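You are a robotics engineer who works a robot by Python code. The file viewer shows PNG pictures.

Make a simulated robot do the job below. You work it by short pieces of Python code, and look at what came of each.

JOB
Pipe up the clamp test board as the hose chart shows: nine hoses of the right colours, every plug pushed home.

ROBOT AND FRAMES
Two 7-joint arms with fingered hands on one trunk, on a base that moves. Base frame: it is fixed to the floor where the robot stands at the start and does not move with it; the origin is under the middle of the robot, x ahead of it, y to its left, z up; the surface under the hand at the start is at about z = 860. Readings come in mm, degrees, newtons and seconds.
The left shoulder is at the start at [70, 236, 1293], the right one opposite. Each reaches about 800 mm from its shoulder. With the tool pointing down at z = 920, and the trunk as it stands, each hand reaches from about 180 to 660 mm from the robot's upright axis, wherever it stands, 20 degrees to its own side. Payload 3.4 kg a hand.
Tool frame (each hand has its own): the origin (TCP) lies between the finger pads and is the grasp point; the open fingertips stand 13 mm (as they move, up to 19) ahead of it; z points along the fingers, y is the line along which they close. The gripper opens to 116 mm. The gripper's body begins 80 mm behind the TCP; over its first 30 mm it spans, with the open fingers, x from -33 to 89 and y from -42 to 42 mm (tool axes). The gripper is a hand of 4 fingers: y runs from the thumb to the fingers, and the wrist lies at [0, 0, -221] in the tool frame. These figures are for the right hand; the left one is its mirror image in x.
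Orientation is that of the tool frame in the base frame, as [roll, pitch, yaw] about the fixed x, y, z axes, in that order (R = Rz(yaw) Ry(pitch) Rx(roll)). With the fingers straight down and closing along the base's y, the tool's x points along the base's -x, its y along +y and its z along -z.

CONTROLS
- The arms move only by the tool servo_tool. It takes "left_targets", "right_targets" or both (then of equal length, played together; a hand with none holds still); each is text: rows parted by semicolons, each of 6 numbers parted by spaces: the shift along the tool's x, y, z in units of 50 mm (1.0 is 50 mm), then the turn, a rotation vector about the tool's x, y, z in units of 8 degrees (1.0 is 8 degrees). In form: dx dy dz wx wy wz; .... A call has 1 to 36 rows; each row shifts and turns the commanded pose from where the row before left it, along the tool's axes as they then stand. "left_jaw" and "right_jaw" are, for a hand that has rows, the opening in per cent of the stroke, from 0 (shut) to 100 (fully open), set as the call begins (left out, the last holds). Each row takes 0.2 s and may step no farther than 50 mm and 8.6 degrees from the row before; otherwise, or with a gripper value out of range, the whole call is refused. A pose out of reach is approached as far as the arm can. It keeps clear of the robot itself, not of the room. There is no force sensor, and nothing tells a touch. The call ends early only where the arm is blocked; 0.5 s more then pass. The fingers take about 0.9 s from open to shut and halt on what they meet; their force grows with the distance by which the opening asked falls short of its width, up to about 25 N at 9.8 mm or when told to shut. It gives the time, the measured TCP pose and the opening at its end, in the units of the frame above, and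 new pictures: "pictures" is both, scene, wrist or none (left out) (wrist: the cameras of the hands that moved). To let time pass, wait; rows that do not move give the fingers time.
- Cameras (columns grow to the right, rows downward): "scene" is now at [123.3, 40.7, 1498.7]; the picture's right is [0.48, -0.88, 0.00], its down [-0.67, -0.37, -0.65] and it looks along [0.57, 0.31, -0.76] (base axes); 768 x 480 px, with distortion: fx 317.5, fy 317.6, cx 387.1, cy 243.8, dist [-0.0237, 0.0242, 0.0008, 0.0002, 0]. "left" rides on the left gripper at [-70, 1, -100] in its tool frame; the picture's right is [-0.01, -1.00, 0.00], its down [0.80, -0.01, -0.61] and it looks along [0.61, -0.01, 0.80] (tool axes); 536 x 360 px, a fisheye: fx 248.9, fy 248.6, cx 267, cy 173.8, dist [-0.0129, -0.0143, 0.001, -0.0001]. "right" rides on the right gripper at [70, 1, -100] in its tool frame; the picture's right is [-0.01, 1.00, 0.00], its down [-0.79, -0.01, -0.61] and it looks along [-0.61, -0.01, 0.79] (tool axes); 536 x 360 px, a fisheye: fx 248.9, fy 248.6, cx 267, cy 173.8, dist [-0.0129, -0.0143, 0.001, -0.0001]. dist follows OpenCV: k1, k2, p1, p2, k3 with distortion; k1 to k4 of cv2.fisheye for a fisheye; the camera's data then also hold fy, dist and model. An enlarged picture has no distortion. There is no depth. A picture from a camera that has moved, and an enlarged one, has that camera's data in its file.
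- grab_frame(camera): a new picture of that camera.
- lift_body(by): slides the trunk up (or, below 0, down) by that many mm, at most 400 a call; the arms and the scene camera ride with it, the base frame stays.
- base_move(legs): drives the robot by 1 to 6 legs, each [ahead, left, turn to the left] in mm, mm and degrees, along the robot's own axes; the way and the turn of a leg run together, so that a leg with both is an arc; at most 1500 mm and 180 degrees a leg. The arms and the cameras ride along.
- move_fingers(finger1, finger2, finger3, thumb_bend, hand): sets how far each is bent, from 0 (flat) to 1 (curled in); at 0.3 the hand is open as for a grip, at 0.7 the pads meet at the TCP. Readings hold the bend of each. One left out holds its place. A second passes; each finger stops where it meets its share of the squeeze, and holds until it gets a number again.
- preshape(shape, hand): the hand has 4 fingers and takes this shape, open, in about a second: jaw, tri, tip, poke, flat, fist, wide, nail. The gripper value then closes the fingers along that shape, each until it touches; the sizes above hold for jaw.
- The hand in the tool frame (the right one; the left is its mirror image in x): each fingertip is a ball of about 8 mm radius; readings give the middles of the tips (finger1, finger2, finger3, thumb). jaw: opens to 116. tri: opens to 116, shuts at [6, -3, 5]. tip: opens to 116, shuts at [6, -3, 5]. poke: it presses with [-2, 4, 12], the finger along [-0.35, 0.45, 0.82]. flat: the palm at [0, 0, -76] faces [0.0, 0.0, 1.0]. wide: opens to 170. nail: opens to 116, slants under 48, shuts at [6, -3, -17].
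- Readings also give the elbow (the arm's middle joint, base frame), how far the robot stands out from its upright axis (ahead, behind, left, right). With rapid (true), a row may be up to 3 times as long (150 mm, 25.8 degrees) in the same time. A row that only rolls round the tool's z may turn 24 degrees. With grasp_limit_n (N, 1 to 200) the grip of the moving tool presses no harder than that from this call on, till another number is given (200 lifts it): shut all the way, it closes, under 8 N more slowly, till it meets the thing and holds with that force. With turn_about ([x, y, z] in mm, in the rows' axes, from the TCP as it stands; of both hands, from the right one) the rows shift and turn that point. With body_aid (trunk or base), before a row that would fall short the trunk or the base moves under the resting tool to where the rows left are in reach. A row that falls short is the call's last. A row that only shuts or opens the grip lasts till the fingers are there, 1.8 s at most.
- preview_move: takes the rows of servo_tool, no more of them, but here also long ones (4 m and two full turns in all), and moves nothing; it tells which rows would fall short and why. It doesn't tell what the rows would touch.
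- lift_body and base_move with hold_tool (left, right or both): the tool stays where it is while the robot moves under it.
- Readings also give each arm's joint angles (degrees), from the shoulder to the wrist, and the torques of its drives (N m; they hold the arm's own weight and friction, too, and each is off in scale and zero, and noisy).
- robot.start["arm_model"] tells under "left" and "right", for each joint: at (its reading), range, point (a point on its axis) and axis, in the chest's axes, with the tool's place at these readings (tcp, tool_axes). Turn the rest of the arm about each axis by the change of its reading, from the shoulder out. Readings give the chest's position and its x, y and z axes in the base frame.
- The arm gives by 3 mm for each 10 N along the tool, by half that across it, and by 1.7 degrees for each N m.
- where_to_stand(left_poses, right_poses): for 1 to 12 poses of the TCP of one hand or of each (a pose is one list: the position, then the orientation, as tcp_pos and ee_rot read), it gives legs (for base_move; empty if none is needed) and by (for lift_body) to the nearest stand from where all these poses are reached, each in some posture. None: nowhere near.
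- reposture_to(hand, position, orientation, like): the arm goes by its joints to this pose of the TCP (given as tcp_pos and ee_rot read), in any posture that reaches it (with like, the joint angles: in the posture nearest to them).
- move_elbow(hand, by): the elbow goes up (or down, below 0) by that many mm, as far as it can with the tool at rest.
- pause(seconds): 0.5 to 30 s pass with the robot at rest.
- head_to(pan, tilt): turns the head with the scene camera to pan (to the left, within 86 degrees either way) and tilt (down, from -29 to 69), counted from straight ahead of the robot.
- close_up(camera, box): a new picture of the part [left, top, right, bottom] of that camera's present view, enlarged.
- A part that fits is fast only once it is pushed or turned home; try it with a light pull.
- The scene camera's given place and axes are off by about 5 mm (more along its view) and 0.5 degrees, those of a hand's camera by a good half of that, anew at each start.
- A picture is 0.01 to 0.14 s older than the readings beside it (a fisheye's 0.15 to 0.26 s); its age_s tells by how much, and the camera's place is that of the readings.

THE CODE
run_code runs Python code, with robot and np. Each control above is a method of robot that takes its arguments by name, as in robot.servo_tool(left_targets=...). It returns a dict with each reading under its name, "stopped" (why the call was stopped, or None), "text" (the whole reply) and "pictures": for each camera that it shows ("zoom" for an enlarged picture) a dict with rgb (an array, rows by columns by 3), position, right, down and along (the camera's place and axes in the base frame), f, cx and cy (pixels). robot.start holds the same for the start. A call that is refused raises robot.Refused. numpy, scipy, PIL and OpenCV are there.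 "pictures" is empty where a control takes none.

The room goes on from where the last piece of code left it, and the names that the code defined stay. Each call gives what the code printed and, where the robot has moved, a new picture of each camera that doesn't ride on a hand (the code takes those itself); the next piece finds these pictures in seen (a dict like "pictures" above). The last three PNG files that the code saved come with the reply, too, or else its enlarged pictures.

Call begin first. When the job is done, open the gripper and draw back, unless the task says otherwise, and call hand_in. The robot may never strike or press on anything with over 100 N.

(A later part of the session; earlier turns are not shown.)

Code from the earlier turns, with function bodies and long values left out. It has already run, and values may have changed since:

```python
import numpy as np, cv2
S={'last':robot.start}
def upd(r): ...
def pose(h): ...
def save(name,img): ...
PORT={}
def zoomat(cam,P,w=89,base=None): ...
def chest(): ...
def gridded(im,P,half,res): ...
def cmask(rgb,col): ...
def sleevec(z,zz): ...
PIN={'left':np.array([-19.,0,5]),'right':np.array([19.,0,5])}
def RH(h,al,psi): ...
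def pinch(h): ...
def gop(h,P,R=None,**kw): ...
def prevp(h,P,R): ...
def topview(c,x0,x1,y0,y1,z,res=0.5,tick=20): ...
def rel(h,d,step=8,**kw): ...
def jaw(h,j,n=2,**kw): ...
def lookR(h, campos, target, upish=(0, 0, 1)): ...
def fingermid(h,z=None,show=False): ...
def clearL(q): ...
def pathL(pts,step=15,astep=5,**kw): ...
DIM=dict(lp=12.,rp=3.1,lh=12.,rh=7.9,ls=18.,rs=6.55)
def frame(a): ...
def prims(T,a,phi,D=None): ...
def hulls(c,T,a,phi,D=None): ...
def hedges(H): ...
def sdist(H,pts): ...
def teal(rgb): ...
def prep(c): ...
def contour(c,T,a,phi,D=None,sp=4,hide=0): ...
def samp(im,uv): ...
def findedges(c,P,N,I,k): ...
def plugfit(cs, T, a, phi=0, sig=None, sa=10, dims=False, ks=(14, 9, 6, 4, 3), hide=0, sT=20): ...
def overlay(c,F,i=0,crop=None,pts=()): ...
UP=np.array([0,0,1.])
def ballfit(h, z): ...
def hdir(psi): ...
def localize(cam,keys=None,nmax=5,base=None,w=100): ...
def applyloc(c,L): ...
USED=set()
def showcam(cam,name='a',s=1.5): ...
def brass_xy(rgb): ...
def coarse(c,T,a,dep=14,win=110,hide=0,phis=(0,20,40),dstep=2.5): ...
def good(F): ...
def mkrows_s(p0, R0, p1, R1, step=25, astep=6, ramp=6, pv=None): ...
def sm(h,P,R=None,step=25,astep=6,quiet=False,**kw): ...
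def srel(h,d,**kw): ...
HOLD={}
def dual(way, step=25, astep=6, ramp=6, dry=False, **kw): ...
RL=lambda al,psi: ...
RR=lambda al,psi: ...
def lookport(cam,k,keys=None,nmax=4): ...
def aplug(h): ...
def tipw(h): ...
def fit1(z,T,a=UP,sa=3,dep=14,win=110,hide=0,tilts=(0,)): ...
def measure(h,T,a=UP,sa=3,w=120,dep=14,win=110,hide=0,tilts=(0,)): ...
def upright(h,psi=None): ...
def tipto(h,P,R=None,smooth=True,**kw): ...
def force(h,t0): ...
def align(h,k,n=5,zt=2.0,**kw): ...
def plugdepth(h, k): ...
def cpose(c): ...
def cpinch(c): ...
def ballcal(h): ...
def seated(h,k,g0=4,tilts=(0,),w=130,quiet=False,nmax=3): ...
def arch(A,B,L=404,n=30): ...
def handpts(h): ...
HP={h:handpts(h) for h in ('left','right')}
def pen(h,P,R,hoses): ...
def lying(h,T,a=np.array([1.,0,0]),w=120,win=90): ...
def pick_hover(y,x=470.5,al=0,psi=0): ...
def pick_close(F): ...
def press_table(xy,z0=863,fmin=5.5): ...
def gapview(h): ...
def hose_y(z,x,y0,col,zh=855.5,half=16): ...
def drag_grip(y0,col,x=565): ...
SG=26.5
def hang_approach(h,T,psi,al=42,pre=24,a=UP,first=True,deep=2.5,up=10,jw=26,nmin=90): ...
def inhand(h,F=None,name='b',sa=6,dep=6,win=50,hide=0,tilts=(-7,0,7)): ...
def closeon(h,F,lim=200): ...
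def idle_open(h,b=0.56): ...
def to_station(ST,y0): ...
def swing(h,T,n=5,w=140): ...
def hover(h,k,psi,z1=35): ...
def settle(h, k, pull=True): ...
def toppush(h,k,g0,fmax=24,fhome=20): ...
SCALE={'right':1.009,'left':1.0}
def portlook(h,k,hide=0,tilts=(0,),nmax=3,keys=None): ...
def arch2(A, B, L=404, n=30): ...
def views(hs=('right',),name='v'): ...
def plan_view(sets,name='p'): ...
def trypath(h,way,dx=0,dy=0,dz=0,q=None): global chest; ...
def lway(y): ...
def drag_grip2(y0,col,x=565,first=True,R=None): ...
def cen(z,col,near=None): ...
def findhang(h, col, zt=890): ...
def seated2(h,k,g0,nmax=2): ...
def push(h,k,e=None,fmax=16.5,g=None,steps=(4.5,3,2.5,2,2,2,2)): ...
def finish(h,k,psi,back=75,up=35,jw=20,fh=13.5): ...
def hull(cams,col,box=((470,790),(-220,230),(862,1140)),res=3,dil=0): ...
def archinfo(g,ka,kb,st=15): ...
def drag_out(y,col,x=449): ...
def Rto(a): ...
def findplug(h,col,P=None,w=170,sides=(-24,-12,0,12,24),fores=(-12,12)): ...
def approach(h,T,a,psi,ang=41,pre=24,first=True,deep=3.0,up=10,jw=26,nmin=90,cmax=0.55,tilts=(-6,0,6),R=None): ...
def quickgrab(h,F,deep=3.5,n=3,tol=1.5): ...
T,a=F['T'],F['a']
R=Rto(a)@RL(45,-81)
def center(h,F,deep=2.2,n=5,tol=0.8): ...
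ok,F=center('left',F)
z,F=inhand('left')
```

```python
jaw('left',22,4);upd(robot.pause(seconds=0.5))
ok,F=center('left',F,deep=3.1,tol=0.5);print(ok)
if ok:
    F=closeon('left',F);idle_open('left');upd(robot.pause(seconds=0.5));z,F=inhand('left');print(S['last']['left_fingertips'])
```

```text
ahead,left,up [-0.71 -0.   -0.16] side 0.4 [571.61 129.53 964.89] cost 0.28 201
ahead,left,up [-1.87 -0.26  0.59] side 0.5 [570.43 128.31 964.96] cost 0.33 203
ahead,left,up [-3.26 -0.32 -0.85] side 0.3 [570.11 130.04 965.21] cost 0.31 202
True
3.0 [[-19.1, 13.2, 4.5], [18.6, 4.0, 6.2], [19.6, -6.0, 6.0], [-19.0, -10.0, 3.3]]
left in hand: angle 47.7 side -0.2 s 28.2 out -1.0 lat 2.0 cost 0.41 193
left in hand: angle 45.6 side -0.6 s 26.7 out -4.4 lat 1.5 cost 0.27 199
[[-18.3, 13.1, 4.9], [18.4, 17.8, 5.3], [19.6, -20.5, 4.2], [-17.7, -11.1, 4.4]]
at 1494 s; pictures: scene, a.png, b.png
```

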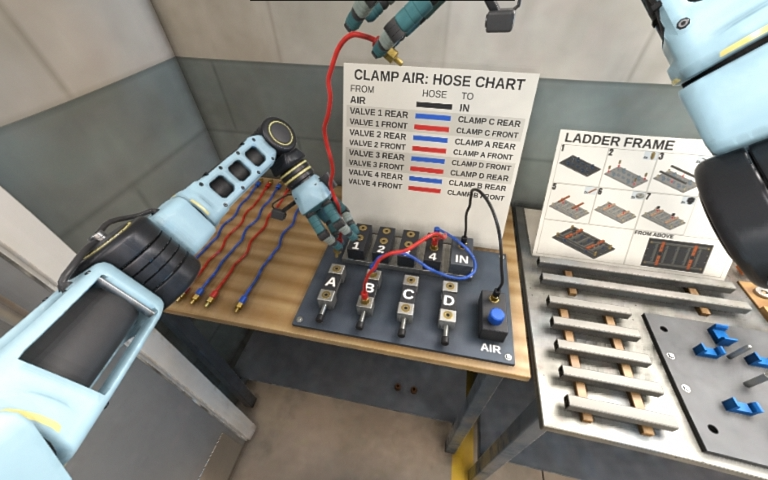

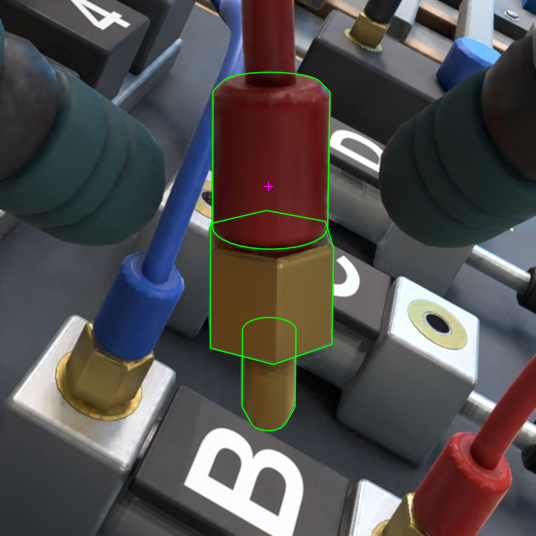

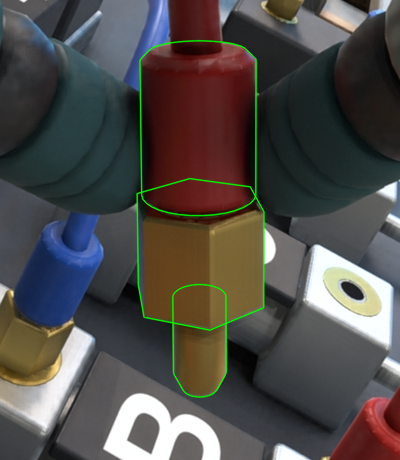

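```python
upd(robot.pause(seconds=2));z,F=inhand('left',name=None,tilts=(-4,0,4))
dual([([590,110,1005],upright('left',-82),[578,15,1340],RR(48,70))],step=6,astep=4)
upd(robot.pause(seconds=0.5));z,F=inhand('left',tilts=(-4,0,4));print(S['last']['left_fingertips']);views(('right','left'))
```

```text
left in hand: angle 45.5 side -0.5 s 26.6 out -4.5 lat 1.5 cost 0.34 199
max span 369 rows 13
L [ 589.86  108.5  1007.69] [-0.14 -1.5   2.69] [  58.   46.  -50.   78.  104.  -76. -151.] clear 89 
R [ 578.24   15.3  1340.59] [0.24 0.3  0.59] [105.   4. -53.  54. -87.  83.  75.]
left in hand: angle 45.9 side -1.1 s 27.0 out -4.1 lat 1.4 cost 0.34 200
[[-18.3, 13.1, 4.9], [18.4, 17.8, 5.3], [19.6, -20.5, 4.2], [-17.7, -11.1, 4.4]]
at 1500 s; pictures: scene, b.png, v.png
```

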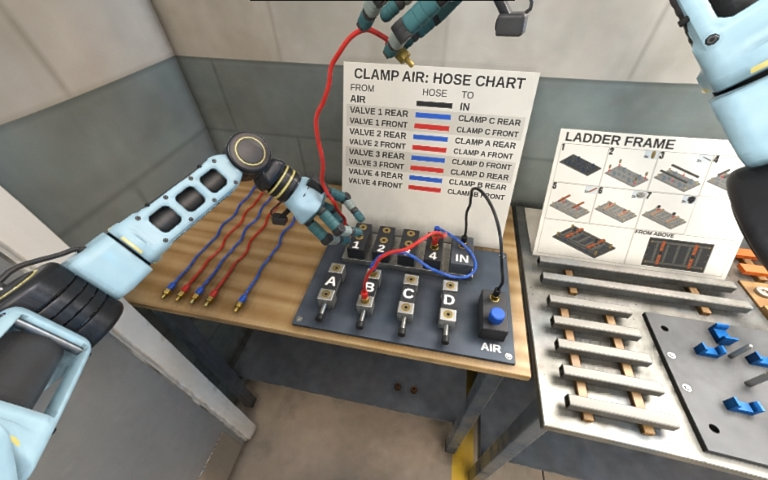

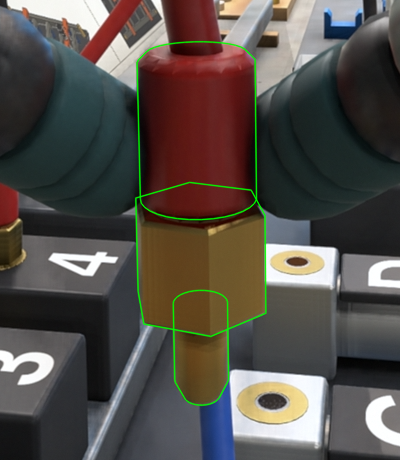

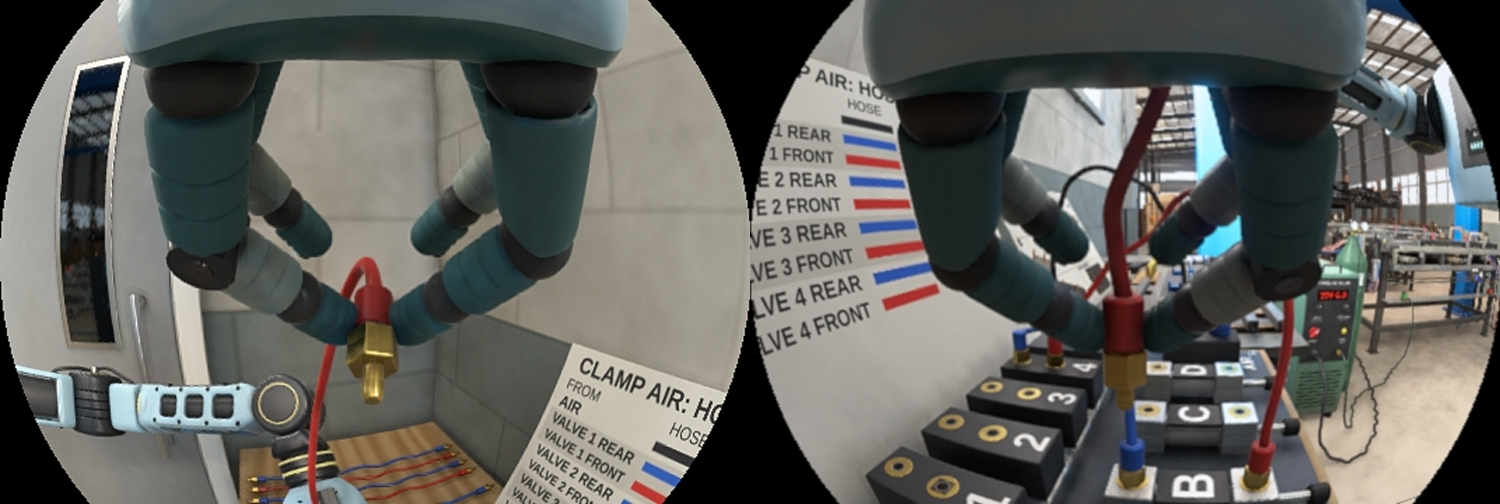

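```python
r=upd(robot.base_move(legs=[[91,0,0]]));print(r['chest position'],pinch('left'),pinch('right'))
dual([([683,-5,982],upright('left',-82),[668,-95,1290],RR(48,66))],step=10)
ok,e,F=hover('left','V3F',-82);print(ok,e,np.round(S['last']['left_joint angles']))
views(('right','left'))
```

```text
[114.6, -67.8, 1234.9] [ 683.58  109.38 1006.08] [ 670.54   15.9  1339.19]
max span 346 rows 18
L [681.33  -5.01 982.14] [-1.67 -0.01  0.14] [  58.   34.  -55.   80.   94.  -67. -141.] clear 147 
R [ 668.32  -94.7  1290.98] [0.32 0.3  0.98] [ 93.  26. -51.  80. -86.  83.  80.]
left pinch [686.21 -11.94 975.11] err [ 1.05 -0.97  1.02] q [  58.   32.  -57.   77.   95.  -66. -142.] clear 155
left in hand: angle 44.1 side -1.2 s 26.5 out -4.9 lat 1.7 cost 0.42 193
left pinch [685.96 -10.31 945.83] err [0.41 1.4  0.22] q [  57.   31.  -58.   76.   93.  -64. -144.] clear 159
tip-port [ 0.2  -0.75  6.88] axis [ 0.   -0.03  1.  ] cost 0.30 176 ['V3F', 'V3R', 'CR'] res 0.05
tip-port [ 1.05 -0.13  1.5 ] axis [ 0.   -0.03  1.  ] cost 0.30 180 ['V3R', 'CR', 'CF'] res 0.01
tip-port [-0.76  0.3   1.62] axis [ 0.   -0.03  1.  ] cost 0.28 180 ['V3R', 'CR', 'CF'] res 0.02
tip-port [-0.25 -0.55  2.05] axis [-0.   -0.02  1.  ] cost 0.32 183 ['V3R', 'CR', 'CF'] res 0.01
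True [-0.25 -0.55  2.05] [  56.   31.  -58.   75.   93.  -64. -144.]
at 1517 s; pictures: scene, a.png, v.png
```

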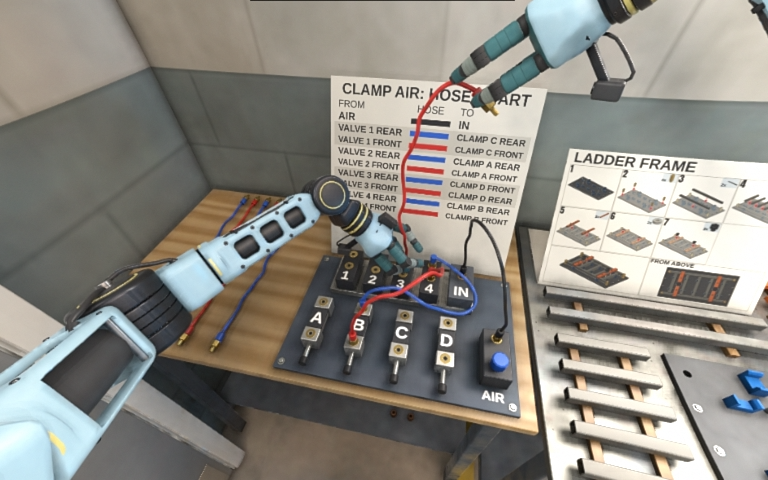

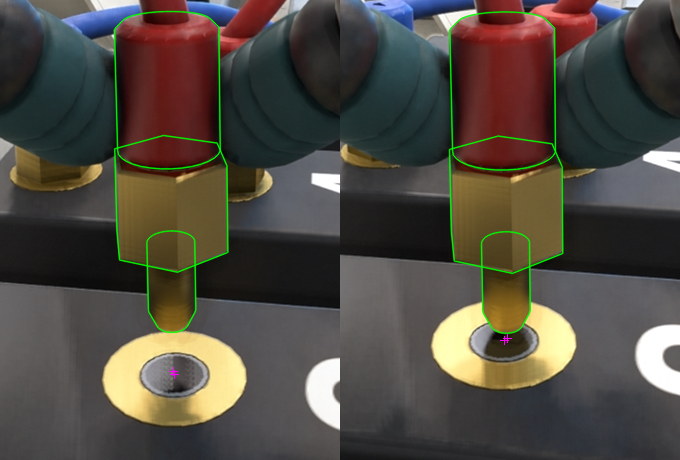

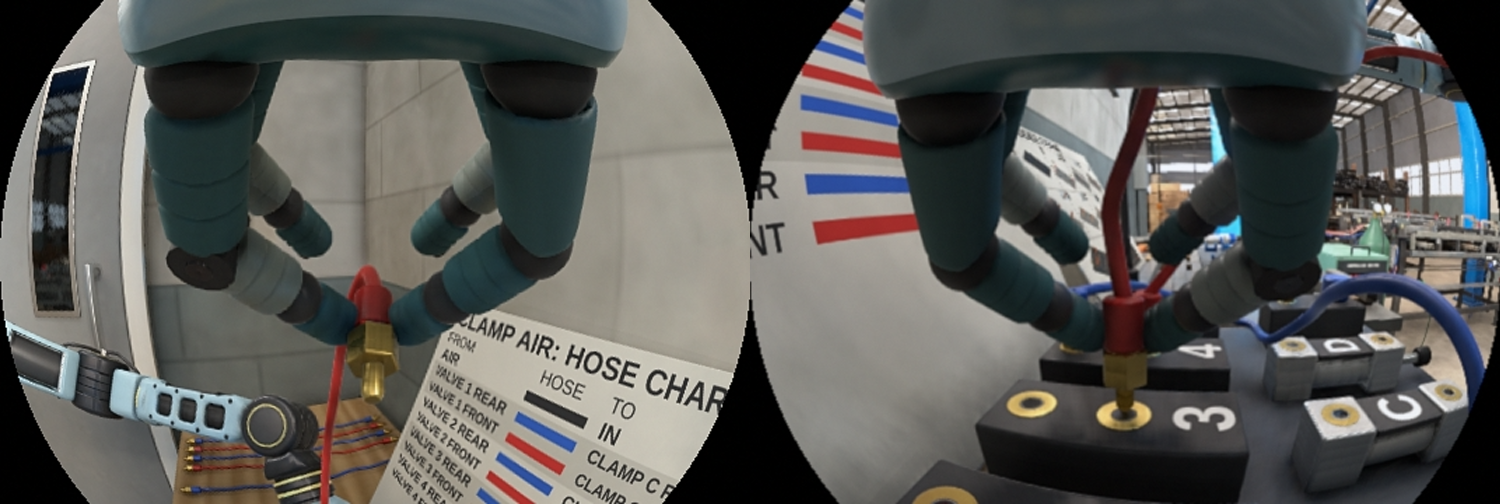

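```python
srel('right',[0,0,-14],step=5);upd(robot.pause(seconds=0.5))
ok,e,F=align('left','V3F');print(ok,e)
if ok: home,f,g=push('left','V3F',e);print(home,f,g)
```

```text
right pinch [ 668.53  -96.51 1278.08] err [ 0.21 -1.8   1.  ] q [ 91.  27. -52.  82. -86.  82.  80.] 
tip-port [-0.23 -0.81  1.93] axis [-0.   -0.02  1.  ] cost 0.31 179 ['V3R', 'CR', 'CF'] res 0.01
tip-port [-0.03  0.11  2.15] axis [-0.   -0.02  1.  ] cost 0.25 178 ['V3R', 'CR', 'CF'] res 0.01
True [-0.03  0.11  2.15]
down 7.1 gap 8.2 s 26.2 foot [0.05 0.51] axis [-0.02 -0.  ] pinch [ 1.67 -4.41] force [-0.38  0.18  4.51] cost 0.31 146
down 4.5 gap 6.3 s 25.8 foot [-0.05  0.45] axis [-0.03 -0.01] pinch [ 1.64 -5.09] force [-0.71  0.52  7.18] cost 0.29 148
down 3.0 gap 5.6 s 24.7 foot [-0.09  0.42] axis [-0.04 -0.02] pinch [ 1.93 -5.81] force [-0.25 -0.03  9.18] cost 0.39 153
down 2.5 gap 5.0 s 24.2 foot [-0.2   0.65] axis [-0.04 -0.02] pinch [ 1.39 -5.78] force [-0.7  -0.65 11.06] cost 0.29 152
down 2.0 gap 4.3 s 20.6 foot [-0.07  1.68] axis [-0.01  0.11] pinch [ 2.77 -7.16] force [ 0.4  -4.04  5.22] cost 0.14 141
False [ 0.4  -4.04  5.22] 4.304965079679505
at 1528 s; pictures: scene, a.png
```

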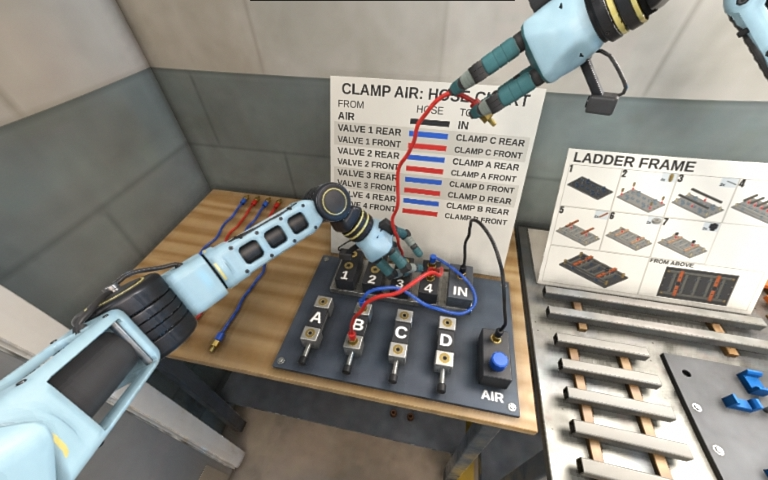

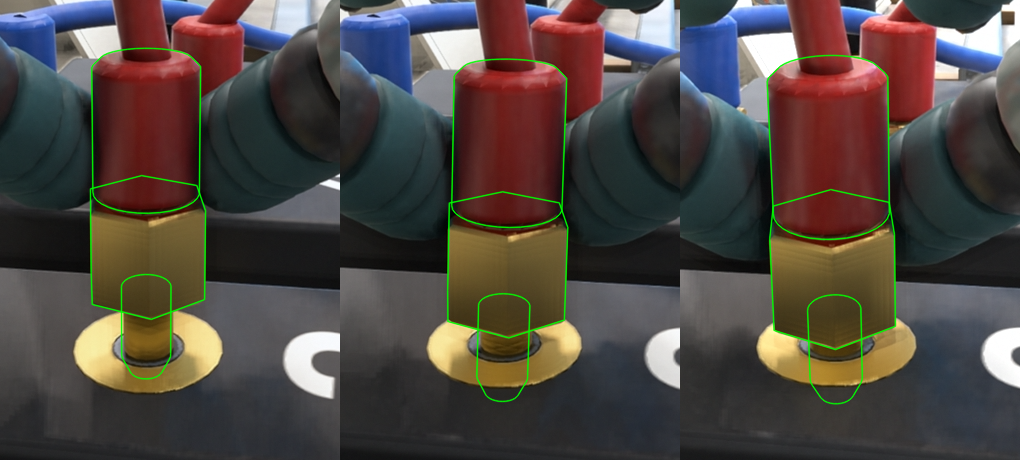

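```python
def regrip(h,k,psi,g0,s=28.5,deep=2.2,jw=20):
    jaw(h,jw,5);upd(robot.pause(seconds=0.5));g=g0
    for it in range(5):
        z,F=seated2(h,k,g);g=F['gap'];tgt=np.r_[F['a'][:2]*(g+s-DIM['lp']),g+s-DIM['lp']]+deep*hdir(psi)+(1.3*hdir(psi+90) if h=='left' else 0)
        d=tgt-F['pin'];print('  gap %.1f'%g,'axis',F['a'],'off',d,'cost %.2f'%F['cost'])
        if np.hypot(*d[:2])<1.0 and abs(d[2])<1.5: break
        rel(h,d*0.9,step=3);upd(robot.pause(seconds=0.5))
    S['t0']=np.array(S['last'][h+'_joint torques'])
    jaw(h,0,1,grasp_limit_n=200);idle_open(h);upd(robot.pause(seconds=0.5));z,F=seated2(h,k,g);print('  closed: gap %.1f'%F['gap'],F['pin'],force(h,S['t0']));return F['gap']
g=regrip('left','V3F',-82,4.3)
home,f,g=push('left','V3F',g=g,steps=(4,3,2.5,2,2,2,2));print(home,f,g)
```

```text
gap 4.3 axis [0.  0.1 1. ] off [-1.5   5.02 10.1 ] cost 0.14
  gap 4.4 axis [0.01 0.09 1.  ] off [-0.43 -0.01  2.43] cost 0.19
  gap 4.3 axis [0.   0.09 1.  ] off [0.08 0.4  0.21] cost 0.21
  closed: gap 4.4 [ 1.49 -0.79 21.15] [-0.79 -0.73 -0.36]
down 4.0 gap 4.4 s 26.8 foot [0.11 1.99] axis [0.   0.11] pinch [ 1.32 -0.29] force [-2.32  0.    6.34] cost 0.23 143
down 3.0 gap 4.4 s 25.8 foot [0.13 1.96] axis [0.  0.1] pinch [ 1.23 -1.34] force [-2.4   0.59  8.03] cost 0.25 145
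down 2.5 gap 4.3 s 24.3 foot [0.16 1.7 ] axis [-0.    0.09] pinch [ 1.11 -2.38] force [-1.68 -1.01 11.42] cost 0.28 147
down 2.0 gap 4.1 s 19.3 foot [0.15 1.68] axis [-0.   0.1] pinch [ 1.83 -5.62] force [-0.26 -3.61  4.23] cost 0.18 147
False [-0.26 -3.61  4.23] 4.071043720591092
at 1541 s; pictures: scene, a.png
```

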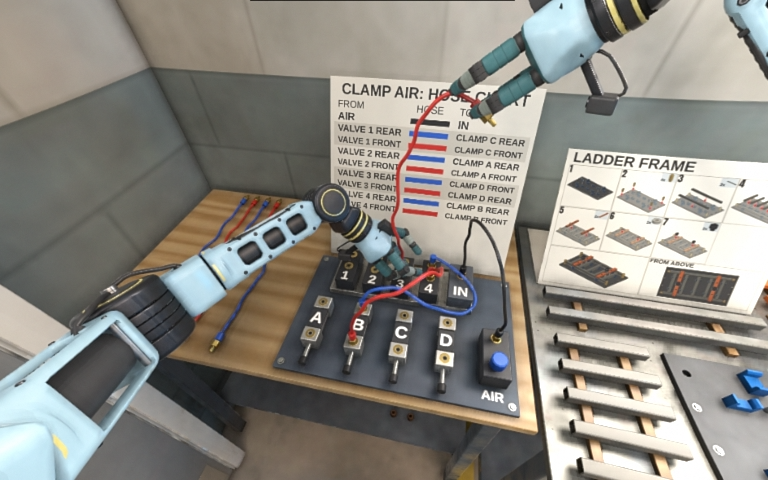

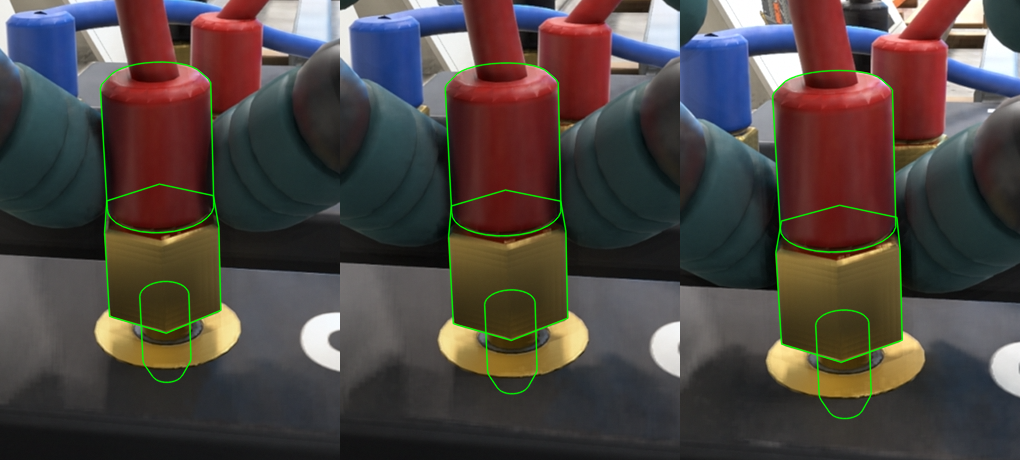

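```python
def regrip(h,k,psi,g0,s=28.5,deep=2.0,jw=20):
    jaw(h,jw,5);upd(robot.pause(seconds=0.5));g=g0
    for it in range(5):
        z,F=seated2(h,k,g);g=F['gap'];ax=F['foot'][:2]+F['a'][:2]*(s-DIM['lp']);tgt=np.r_[ax,g+s-DIM['lp']]+deep*hdir(psi)+(1.0*hdir(psi+90) if h=='left' else 0)
        d=tgt-F['pin'];print('  gap %.1f'%g,'axis',F['a'],'ax',ax,'off',d,'cost %.2f'%F['cost'])
        if np.hypot(*d[:2])<0.9 and abs(d[2])<1.5: break
        rel(h,d*0.9,step=3);upd(robot.pause(seconds=0.5))
    S['t0']=np.array(S['last'][h+'_joint torques'])
    jaw(h,0,1,grasp_limit_n=200);idle_open(h);upd(robot.pause(seconds=0.5))
    for it in range(3):
        z,F=seated2(h,k,g);ax=F['foot'][:2]+F['a'][:2]*(s-DIM['lp']);print('  closed: gap %.1f'%F['gap'],'axis',F['a'],'ax',ax,F['pin'],force(h,S['t0']))
        if np.hypot(*F['a'][:2])<0.035: break
        rel(h,np.r_[np.clip(-F['a'][:2]*25,-2.5,2.5),0],step=2);upd(robot.pause(seconds=0.5))
    save('b',overlay(z,F)[20:480,100:440]);return F['gap']
g=regrip('left','V3F',-82,4.1)
```

```text
gap 4.0 axis [0.   0.09 1.  ] ax [0.07 3.13] off [-0.19  5.86 10.83] cost 0.18
  gap 3.9 axis [0.  0.1 1. ] ax [-0.04  3.49] off [-0.22  2.21  2.35] cost 0.28
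  gap 4.0 axis [-0.01  0.1   0.99] ax [-0.21  3.76] off [0.51 0.86 0.32] cost 0.22
  gap 3.9 axis [0.01 0.08 1.  ] ax [0.18 3.3 ] off [ 0.27 -0.18 -0.3 ] cost 0.29
  closed: gap 4.4 axis [ 0.03 -0.    1.  ] ax [0.98 1.32] [ 1.51  3.8  22.92] [0.85 3.01 3.03]
at 1551 s; pictures: scene, b.png
```

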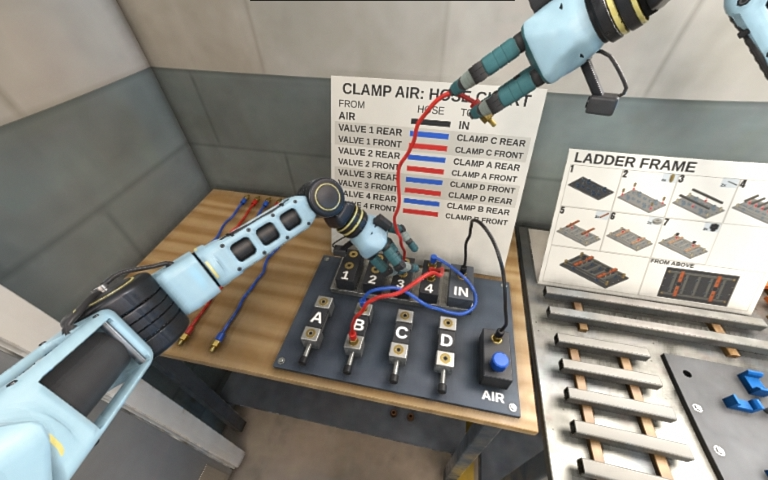

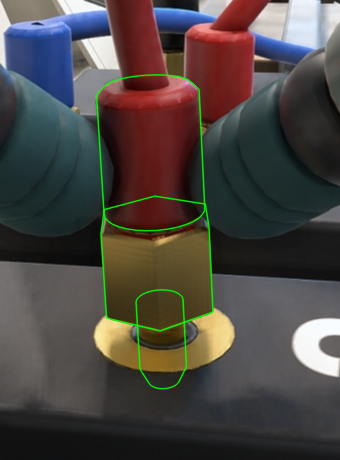

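```python
g=toppush('left','V3F',4.4);print(g)
```

```text
V3F gap 4.3 foot [0.22 1.26 4.9 ] axis [ 0.05 -0.06  1.  ] cost 0.25 141 ['V2R', 'V3R'] pinch [ 1.84  3.42 22.38]
  top off [ 0.17 -0.8  -0.54]
  gap 5.2 pinch [ 1.28 -1.32 39.46] force [-0.86  0.61  5.1 ] cost 0.24
  gap 5.3 pinch [ 1.27 -1.21 37.88] force [-2.46  0.97  9.75] cost 0.27
  gap -2.2 pinch [ 1.63 -1.84 33.89] force [-0.12 -0.72  8.44] cost 0.27
  gap -1.7 pinch [ 1.69 -1.56 32.82] force [-2.36  0.49 12.98] cost 0.24
  gap 0.1 pinch [ 2.42 -2.18 24.7 ] force [-0.75 -0.77 -0.36] cost 0.32
V3F gap -0.7 foot [-0.18  2.48  0.88] axis [ 0.04 -0.04  1.  ] cost 0.28 136 ['V3R', 'CR'] pinch [ 1.33 -1.38 28.96]
-0.7461043988535039
at 1569 s; pictures: scene, a.png
```

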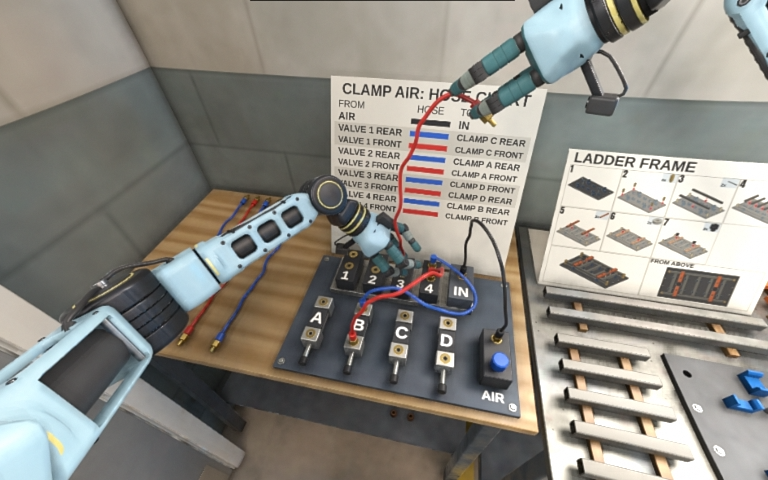

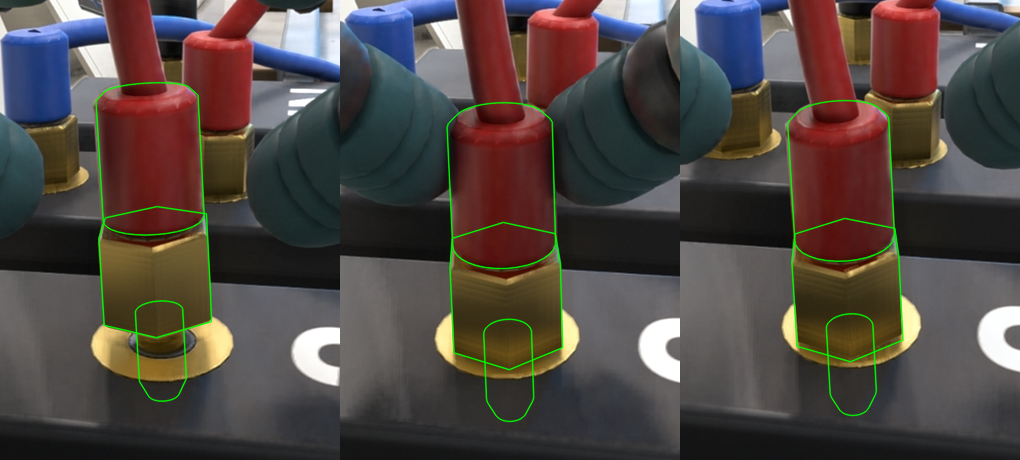

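```python
def pulltest(h,k,psi,deep=2.3):
    for it in range(4):
        z,F=seated2(h,k,0.4);tgt=np.r_[0,0,17.5]+deep*hdir(psi)+(1.0*hdir(psi+90) if h=='left' else 0);d=tgt-F['pin']
        if np.hypot(*d[:2])<1.0 and abs(d[2])<1.5: break
        rel(h,d*0.9,step=3);upd(robot.pause(seconds=0.5))
    jaw(h,0,1,grasp_limit_n=200);idle_open(h);upd(robot.pause(seconds=0.5));S['t0']=np.array(S['last'][h+'_joint torques'])
    rel(h,[0,0,2.8],step=2);upd(robot.pause(seconds=0.5));f=force(h,S['t0']);z,F=seated2(h,k,0.4);print('pull',f,'gap %.1f'%F['gap'],F['pin'])
    rel(h,[0,0,-2.5],step=2);jaw(h,20,5);upd(robot.pause(seconds=0.5));z2,F2=seated2(h,k,0.4);print('after: gap %.1f'%F2['gap'],F2['a'])
    save('b',np.hstack([z['rgb'][::-1,::-1][20:480,100:440],z2['rgb'][::-1,::-1][20:480,100:440]]));return F2['gap']
g=pulltest('left','V3F',-82)
if g<1.0:
    USED.add('V3F');jaw('left',26,3);srel('left',-70*hdir(-82)+[0,0,35],step=10);views(('right','left'))
```

```text
pull [ 1.44  0.12 -7.62] gap 0.5 [ 1.58 -2.62 19.1 ]
after: gap 0.5 [-0.    0.08  1.  ]
left pinch [675.85  62.55 965.18] err [ 1.23  0.54 -0.76] q [  55.   42.  -53.   81.   98.  -69. -148.] clear 109
at 1583 s; pictures: scene, b.png, v.png
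```

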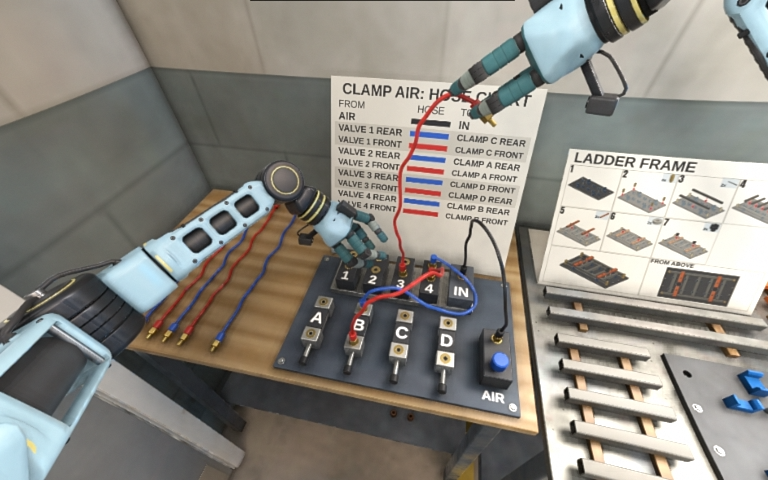

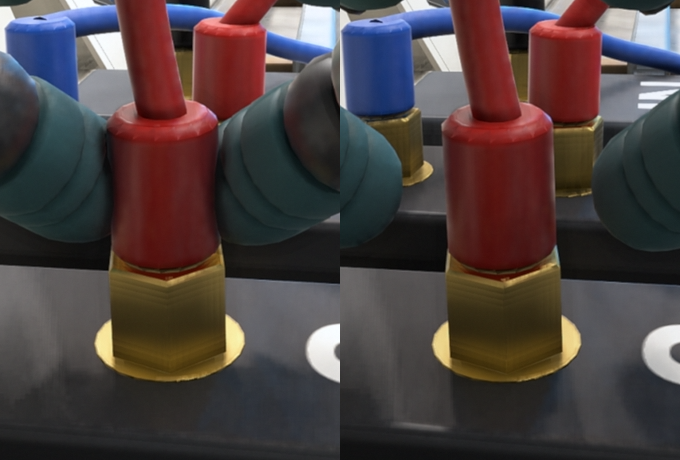

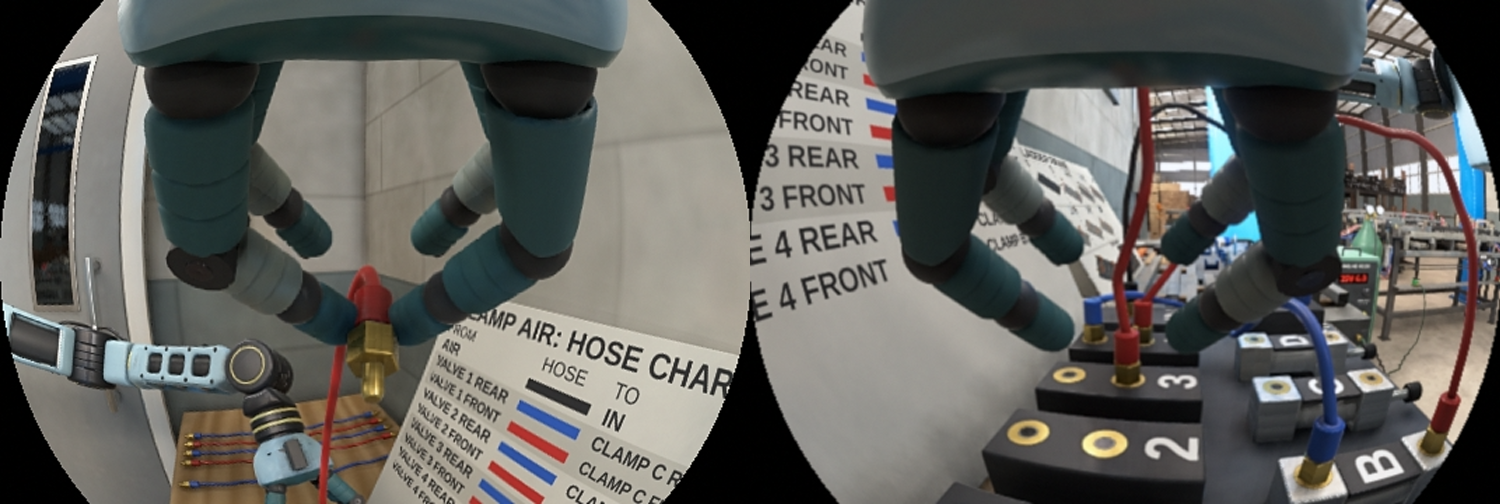

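```python
sm('left',[690,130,1050],RL(40,-70),step=15)
sm('left',[700,200,1090],RL(32,-45),step=20)
sm('right',[655,-110,1210],RR(42,50),step=10)
r=upd(robot.base_move(legs=[[-57,0,0]]));print(r['chest position'],pinch('left'),pinch('right'))
sm('right',[530,-120,1130],RR(35,35),step=10)
sm('right',[520,-118,1030],RR(32,28),step=10);upd(robot.pause(seconds=1.0))
def inhand_any(h,angs=(50,62,74,86,98),name='b'):
    z=zoomat(h,pinch(h),w=130);p,R=cpose(z);best=None;sg=1 if h=='left' else -1
    for t in angs:
        a=R@np.array([sg*np.sin(np.radians(t)),0,-np.cos(np.radians(t))]);F=fit1(z,cpinch(z)-a*27,a,sa=6,dep=5,win=50)
        if best is None or F['sc']>best['sc']: best=F
    Tt,a=R.T@(best['T']-p),R.T@best['a'];s=(PIN[h]-Tt)@a;o=Tt+s*a-PIN[h];fw=np.cross(a,[0,1,0]);fw*=np.sign(fw[2]) if abs(fw[2])>0.3 else 1
    if best['cost']<0.55: HOLD[h]=(Tt,a)
    print(h,'angle %.1f side %.1f s %.1f out %.1f lat %.1f cost %.2f'%(np.degrees(np.arctan2(abs(a[0]),-a[2])),np.degrees(a[1]),s,o@fw,o[1],best['cost']),best['ne'])
    if name: save(name,overlay(z,best))
    return z,best
z,F=inhand_any('right');views(('right','left'))
```

```text
left pinch [ 689.74  130.42 1049.59] err [-0.26  0.42 -0.41] q [  63.   49.  -50.   84.   98.  -76. -134.] clear 81
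left pinch [ 699.59  199.87 1090.05] err [-0.41 -0.13  0.05] q [  70.   55.  -51.   88.   86.  -80. -107.] clear 61
right pinch [ 655.64 -110.01 1209.14] err [ 0.64 -0.01 -0.86] q [ 86.  34. -58.  99. -98.  78. 102.] 
[56.7, -69.2, 1237.2] [ 641.39  200.94 1090.53] [ 599.47 -108.83 1210.34]
right pinch [ 528.46 -119.66 1130.45] err [-1.54  0.34  0.45] q [  82.   40.  -64.  120. -110.   85.  132.] 
right pinch [ 520.79 -118.03 1028.54] err [ 0.79 -0.03 -1.46] q [  73.   39.  -74.  122. -124.   80.  142.] 
right angle 99.8 side -0.0 s 29.7 out -2.7 lat -0.3 cost 0.14 158
at 1602 s; pictures: scene, b.png, v.png
```

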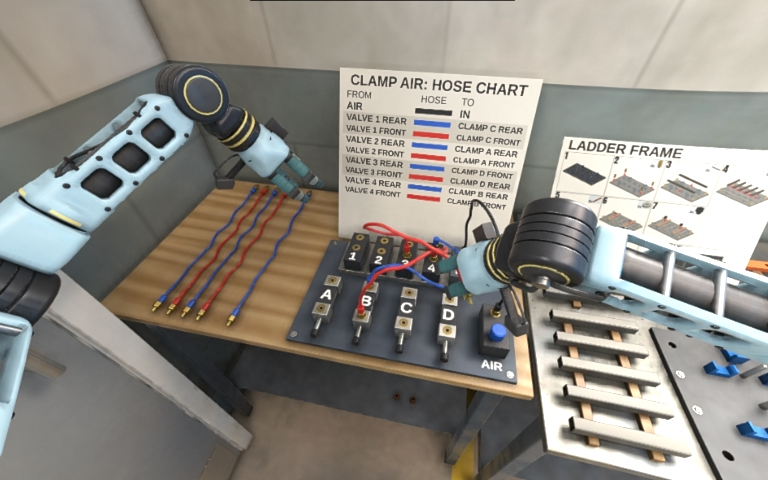

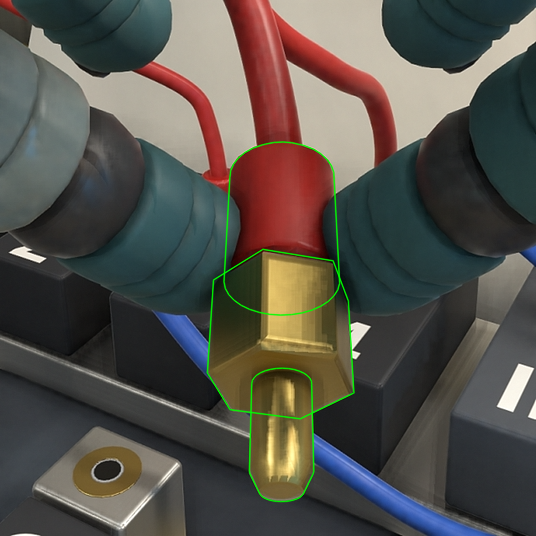

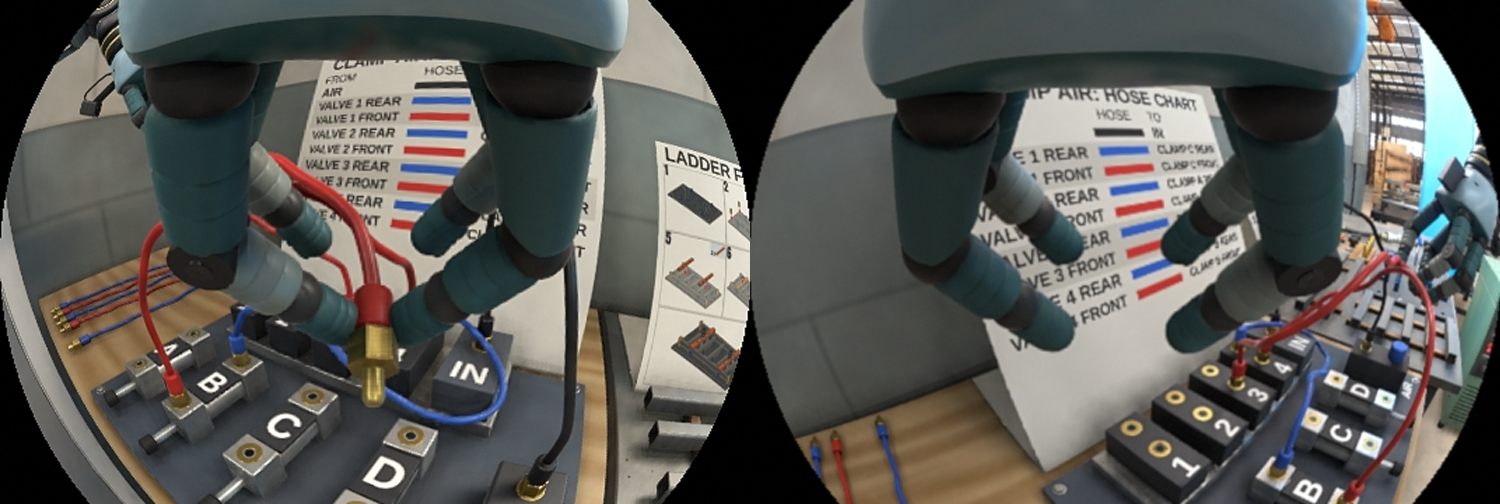

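```python
cp,cR=chest()
for k in ('CF','DF'):
  for al,psi in ((62,30),(62,40),(68,45)):
    R=RR(al,psi);P=PORT[k]-R@HOLD['right'][0]+R@PIN['right'];print(k,al,psi,end='');trypath('right',[(P,R)])
Q=HP['right'];print(Q.shape)
for al in (62,68):
    R=RR(al,40);W=(Q[:,:3]-PIN['right'])@R.T;i=np.argsort(W[:,2]-Q[:,3])[:60:6];print(al,np.c_[W[i],Q[i,3]].round(), (R@(HOLD['right'][0]-PIN['right'])).round(1))
```

```text
CF 62 30   [536. -13. 918.] [  75.   24. -104.  111. -163.   57.  171.] 33.7  [ 373. -394. 1161.]
CF 62 40   [534. -10. 918.] [ -10.  -14.  -21.  111. -163.   50.   55.] 11.7  [ 105. -230.  972.]
CF 68 45   [531. -11. 920.] [   3.   13.  -38.  111. -163.   38.   85.] 0.1  [ 159. -349.  966.]
DF 62 30   [534. -98. 918.] [ -19.  -22.  -10.  121. -163.   52.   45.] 9.3  [  67. -200.  989.]
DF 62 40   [532. -95. 918.] [   9.   33.  -41.  120. -163.   41.  105.] 0.1  [ 180. -440. 1002.]
DF 68 45   [529. -95. 920.] [  14.   43.  -50.  118. -163.   26.  113.] 0.0  [ 195. -476. 1031.]
(72, 4)
62 [[-102.  -71.   -1.   14.]
 [   8.  -29.    4.    9.]
 [ -45.   16.   11.    9.]
 [ -58.    8.   19.   11.]
 [ -31.  -66.   33.   11.]
 [  -8.   28.   35.    9.]
 [  23.  -19.   38.    9.]
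 [  19.  -43.   48.   11.]
 [ -80.  -66.   58.   18.]
 [ -49.   11.   57.   11.]] [-15.4 -13.3 -21.8]
68 [[-101.  -71.  -14.   14.]
 [ -20.   14.    1.    9.]
 [   5.  -47.    8.    9.]
 [  -5.  -58.   15.   11.]
 [ -97.  -80.   20.    9.]
 [ -84.  -38.   38.   18.]
 [ -11.   25.   36.    9.]
 [ -98.  -81.   70.   40.]
 [ -44.   24.   46.   11.]
 [  -4.  -53.   54.   11.]] [-13.6 -11.7 -23.8]
at 1602 s; pictures: none, as the robot has not moved
```

```python
for al,psi in ((58,50),(58,58),(62,60)):
    R=RR(al,psi);P=PORT['CF']-R@HOLD['right'][0]+R@PIN['right'];print(al,psi,end='');trypath('right',[(P,R)])
sm('right',[500,-75,985],RR(45,50),step=10)
R=RR(56,58);tipto('right',PORT['CF']+[0,0,22],R,step=8);upd(robot.pause(seconds=0.5))
z,F=inhand_any('right',angs=(88,96,104),name=None)
e,im,F=portlook('right','CF',tilts=(-5,0,5));save('a',im);showcam('right','r')
```

```text
58 50   [532.  -7. 916.] [  51.   33.  -83.  109. -162.   37.  135.] 0.0  [ 315. -432. 1083.]
58 58   [530.  -5. 916.] [  55.   35.  -85.  107. -149.   29.  122.] 0.0  [ 322. -439. 1099.]
62 60   [528.  -6. 918.] [  53.   36.  -85.  107. -150.   23.  120.] 0.0  [ 314. -446. 1095.]
right pinch [500.26 -76.42 986.33] err [ 0.26 -1.42  1.33] q [  63.   45.  -79.  126. -134.   56.  125.] 
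right pinch [530.33  -3.4  936.55] err [ 0.45  0.86 -1.08] q [  55.   35.  -82.  110. -144.   35.  118.] 
right angle 96.5 side -0.4 s 29.5 out -2.5 lat 0.2 cost 0.24 165
tip-port [ 1.65  1.94 18.55] axis [0.35 0.55 0.76] cost 0.20 156 ['CF', 'CR'] res 0.00
at 1609 s; pictures: scene, a.png, r.png
```

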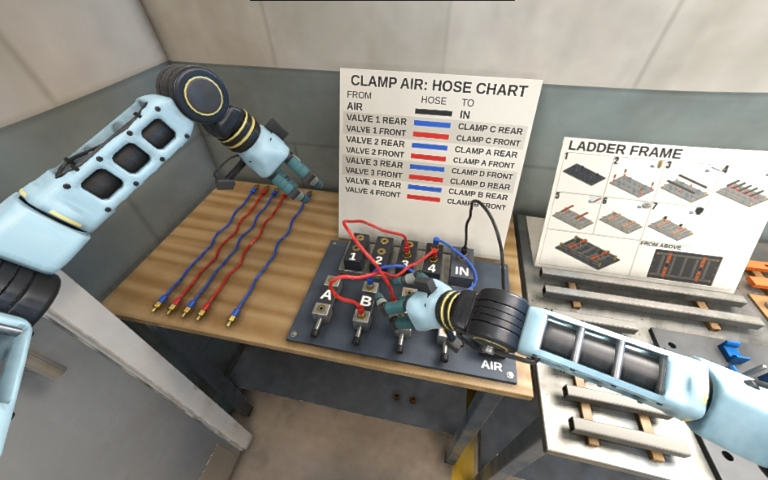

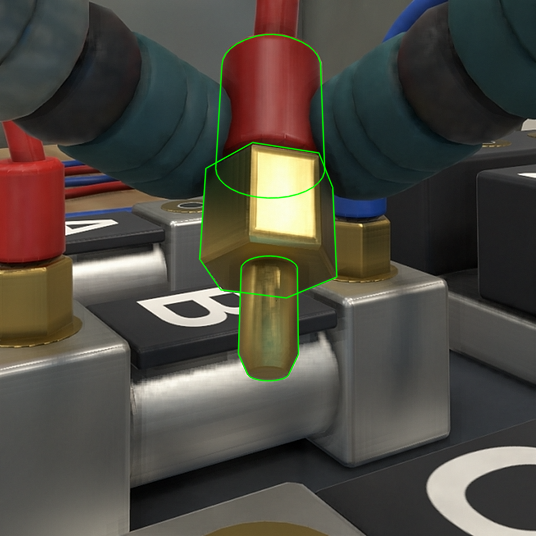

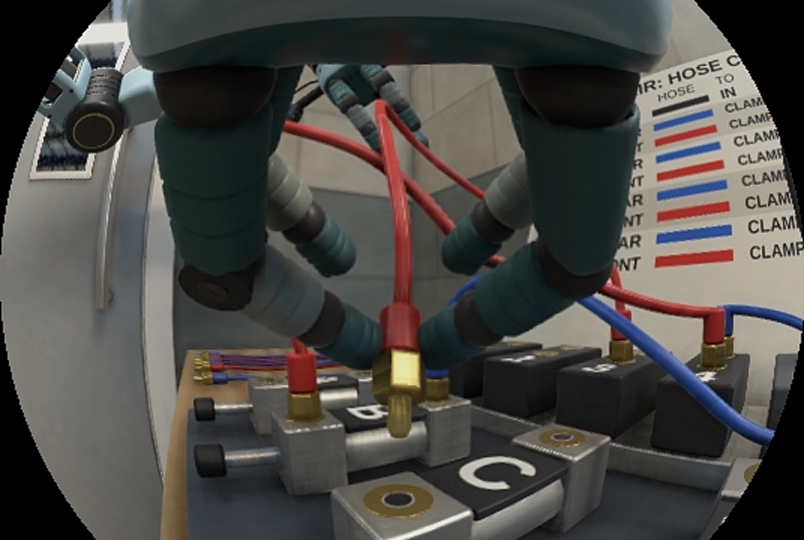

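```python
tg=np.r_[(0.8*hdir(58))[:2],4]
for it in range(4):
    rel('right',(tg-e)*(1 if it==0 else 0.9),step=4);upd(robot.pause(seconds=0.5));e,im,F=portlook('right','CF',tilts=(-4,0,4))
    if np.hypot(*(e-tg)[:2])<0.9 and abs(e[2]-4)<1.5: break
t0=np.array(S['last']['right_joint torques']);S['t0']=t0
rel('right',[0,0,-(e[2]+1.8)],step=2);upd(robot.pause(seconds=0.5));e2,im2,F=portlook('right','CF',tilts=(-4,0,4),hide=1);print(force('right',t0))
save('a',np.hstack([im,im2]))
```

```text
tip-port [1.72 2.3  3.76] axis [0.34 0.53 0.78] cost 0.27 164 ['CF', 'CR'] res 0.01
tip-port [0.35 0.65 3.98] axis [0.34 0.53 0.78] cost 0.26 172 ['CF', 'CR'] res 0.02
tip-port [ 0.5  0.5 -0.8] axis [0.36 0.54 0.76] cost 0.27 113 ['CF'] res 0.00
[-0.08  1.58  2.14]
at 1617 s; pictures: scene, a.png
```

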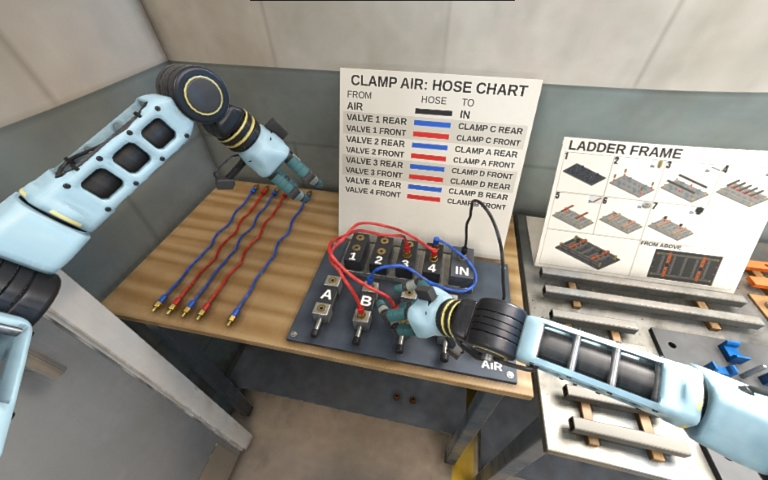

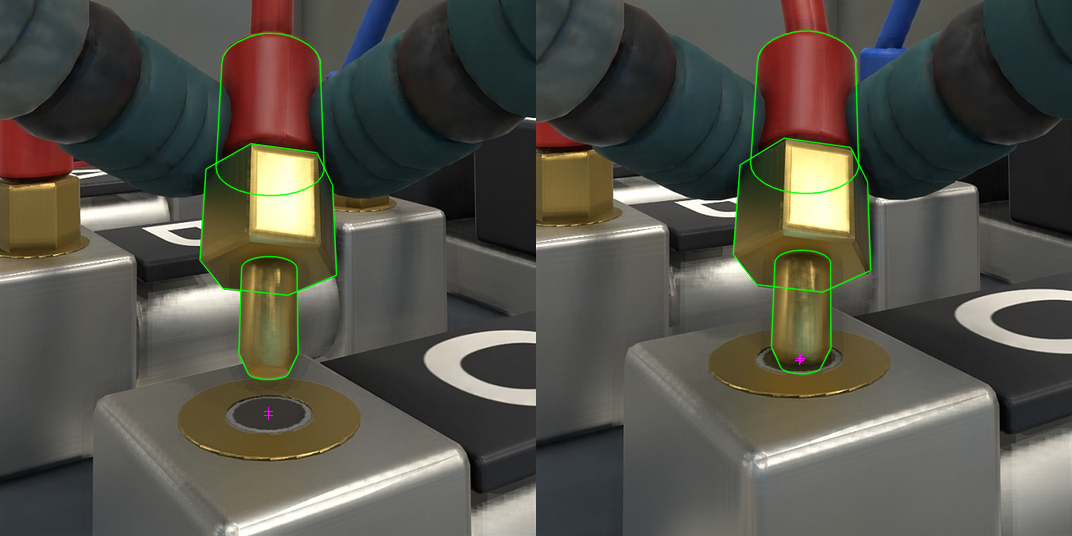

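```python
def pivot_step(h,k,psi,t,al,ztip,F):
    # F: last portlook fit (gives the camera's correction); the pinch goes to tilt t over the tip
    L=F['L'];s=np.linalg.norm(HOLD[h][0]-PIN[h]);a=np.sin(np.radians(t))*hdir(psi)+np.cos(np.radians(t))*UP
    R=RH(h,al,psi);T0,a0=HOLD[h];so=(PIN[h]-T0)@a0;fw=np.cos(np.radians(t))*hdir(psi)-np.sin(np.radians(t))*UP
    want=PORT[k]+[0,0,ztip]+a*so+2.5*fw
    P=pinch(h);true=L['p0']+L['dp']+L['dR']@(SCALE[h]*(P-L['p0']))
    sm(h,P+want-true,R,step=2,astep=2,quiet=True);upd(robot.pause(seconds=0.5))
    p,Rn=pose(h);an=Rn.T@a;HOLD[h]=(PIN[h]-an*so-2.5*(Rn.T@fw),an)
    e,im,F=portlook(h,k,tilts=(-10,-5,0,5,10),hide=1);a=HOLD[h][1];print('   in-hand %.1f'%np.degrees(np.arctan2(abs(a[0]),-a[2])),force(h,S['t0']));return e,im,F
ims=[]
for t,zt in ((28,-1.8),(14,-2.5)):
    e,im,F=pivot_step('right','CF',58,t,56,zt,F);ims.append(im)
    if np.hypot(*e[:2])>3.5 or F['cost']>0.5: break
save('a',np.hstack(ims))
```

```text
tip-port [-0.44 -0.76 -1.1 ] axis [0.27 0.42 0.87] cost 0.27 108 ['CF', 'DR', 'CR'] res 0.02
   in-hand 86.2 [1.58 5.17 1.62]
tip-port [-0.39 -0.9  -1.91] axis [0.22 0.31 0.93] cost 0.24 100 ['CF', 'DR'] res 0.00
   in-hand 78.7 [1.21 7.84 3.85]
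at 1627 s; pictures: scene, a.png
```

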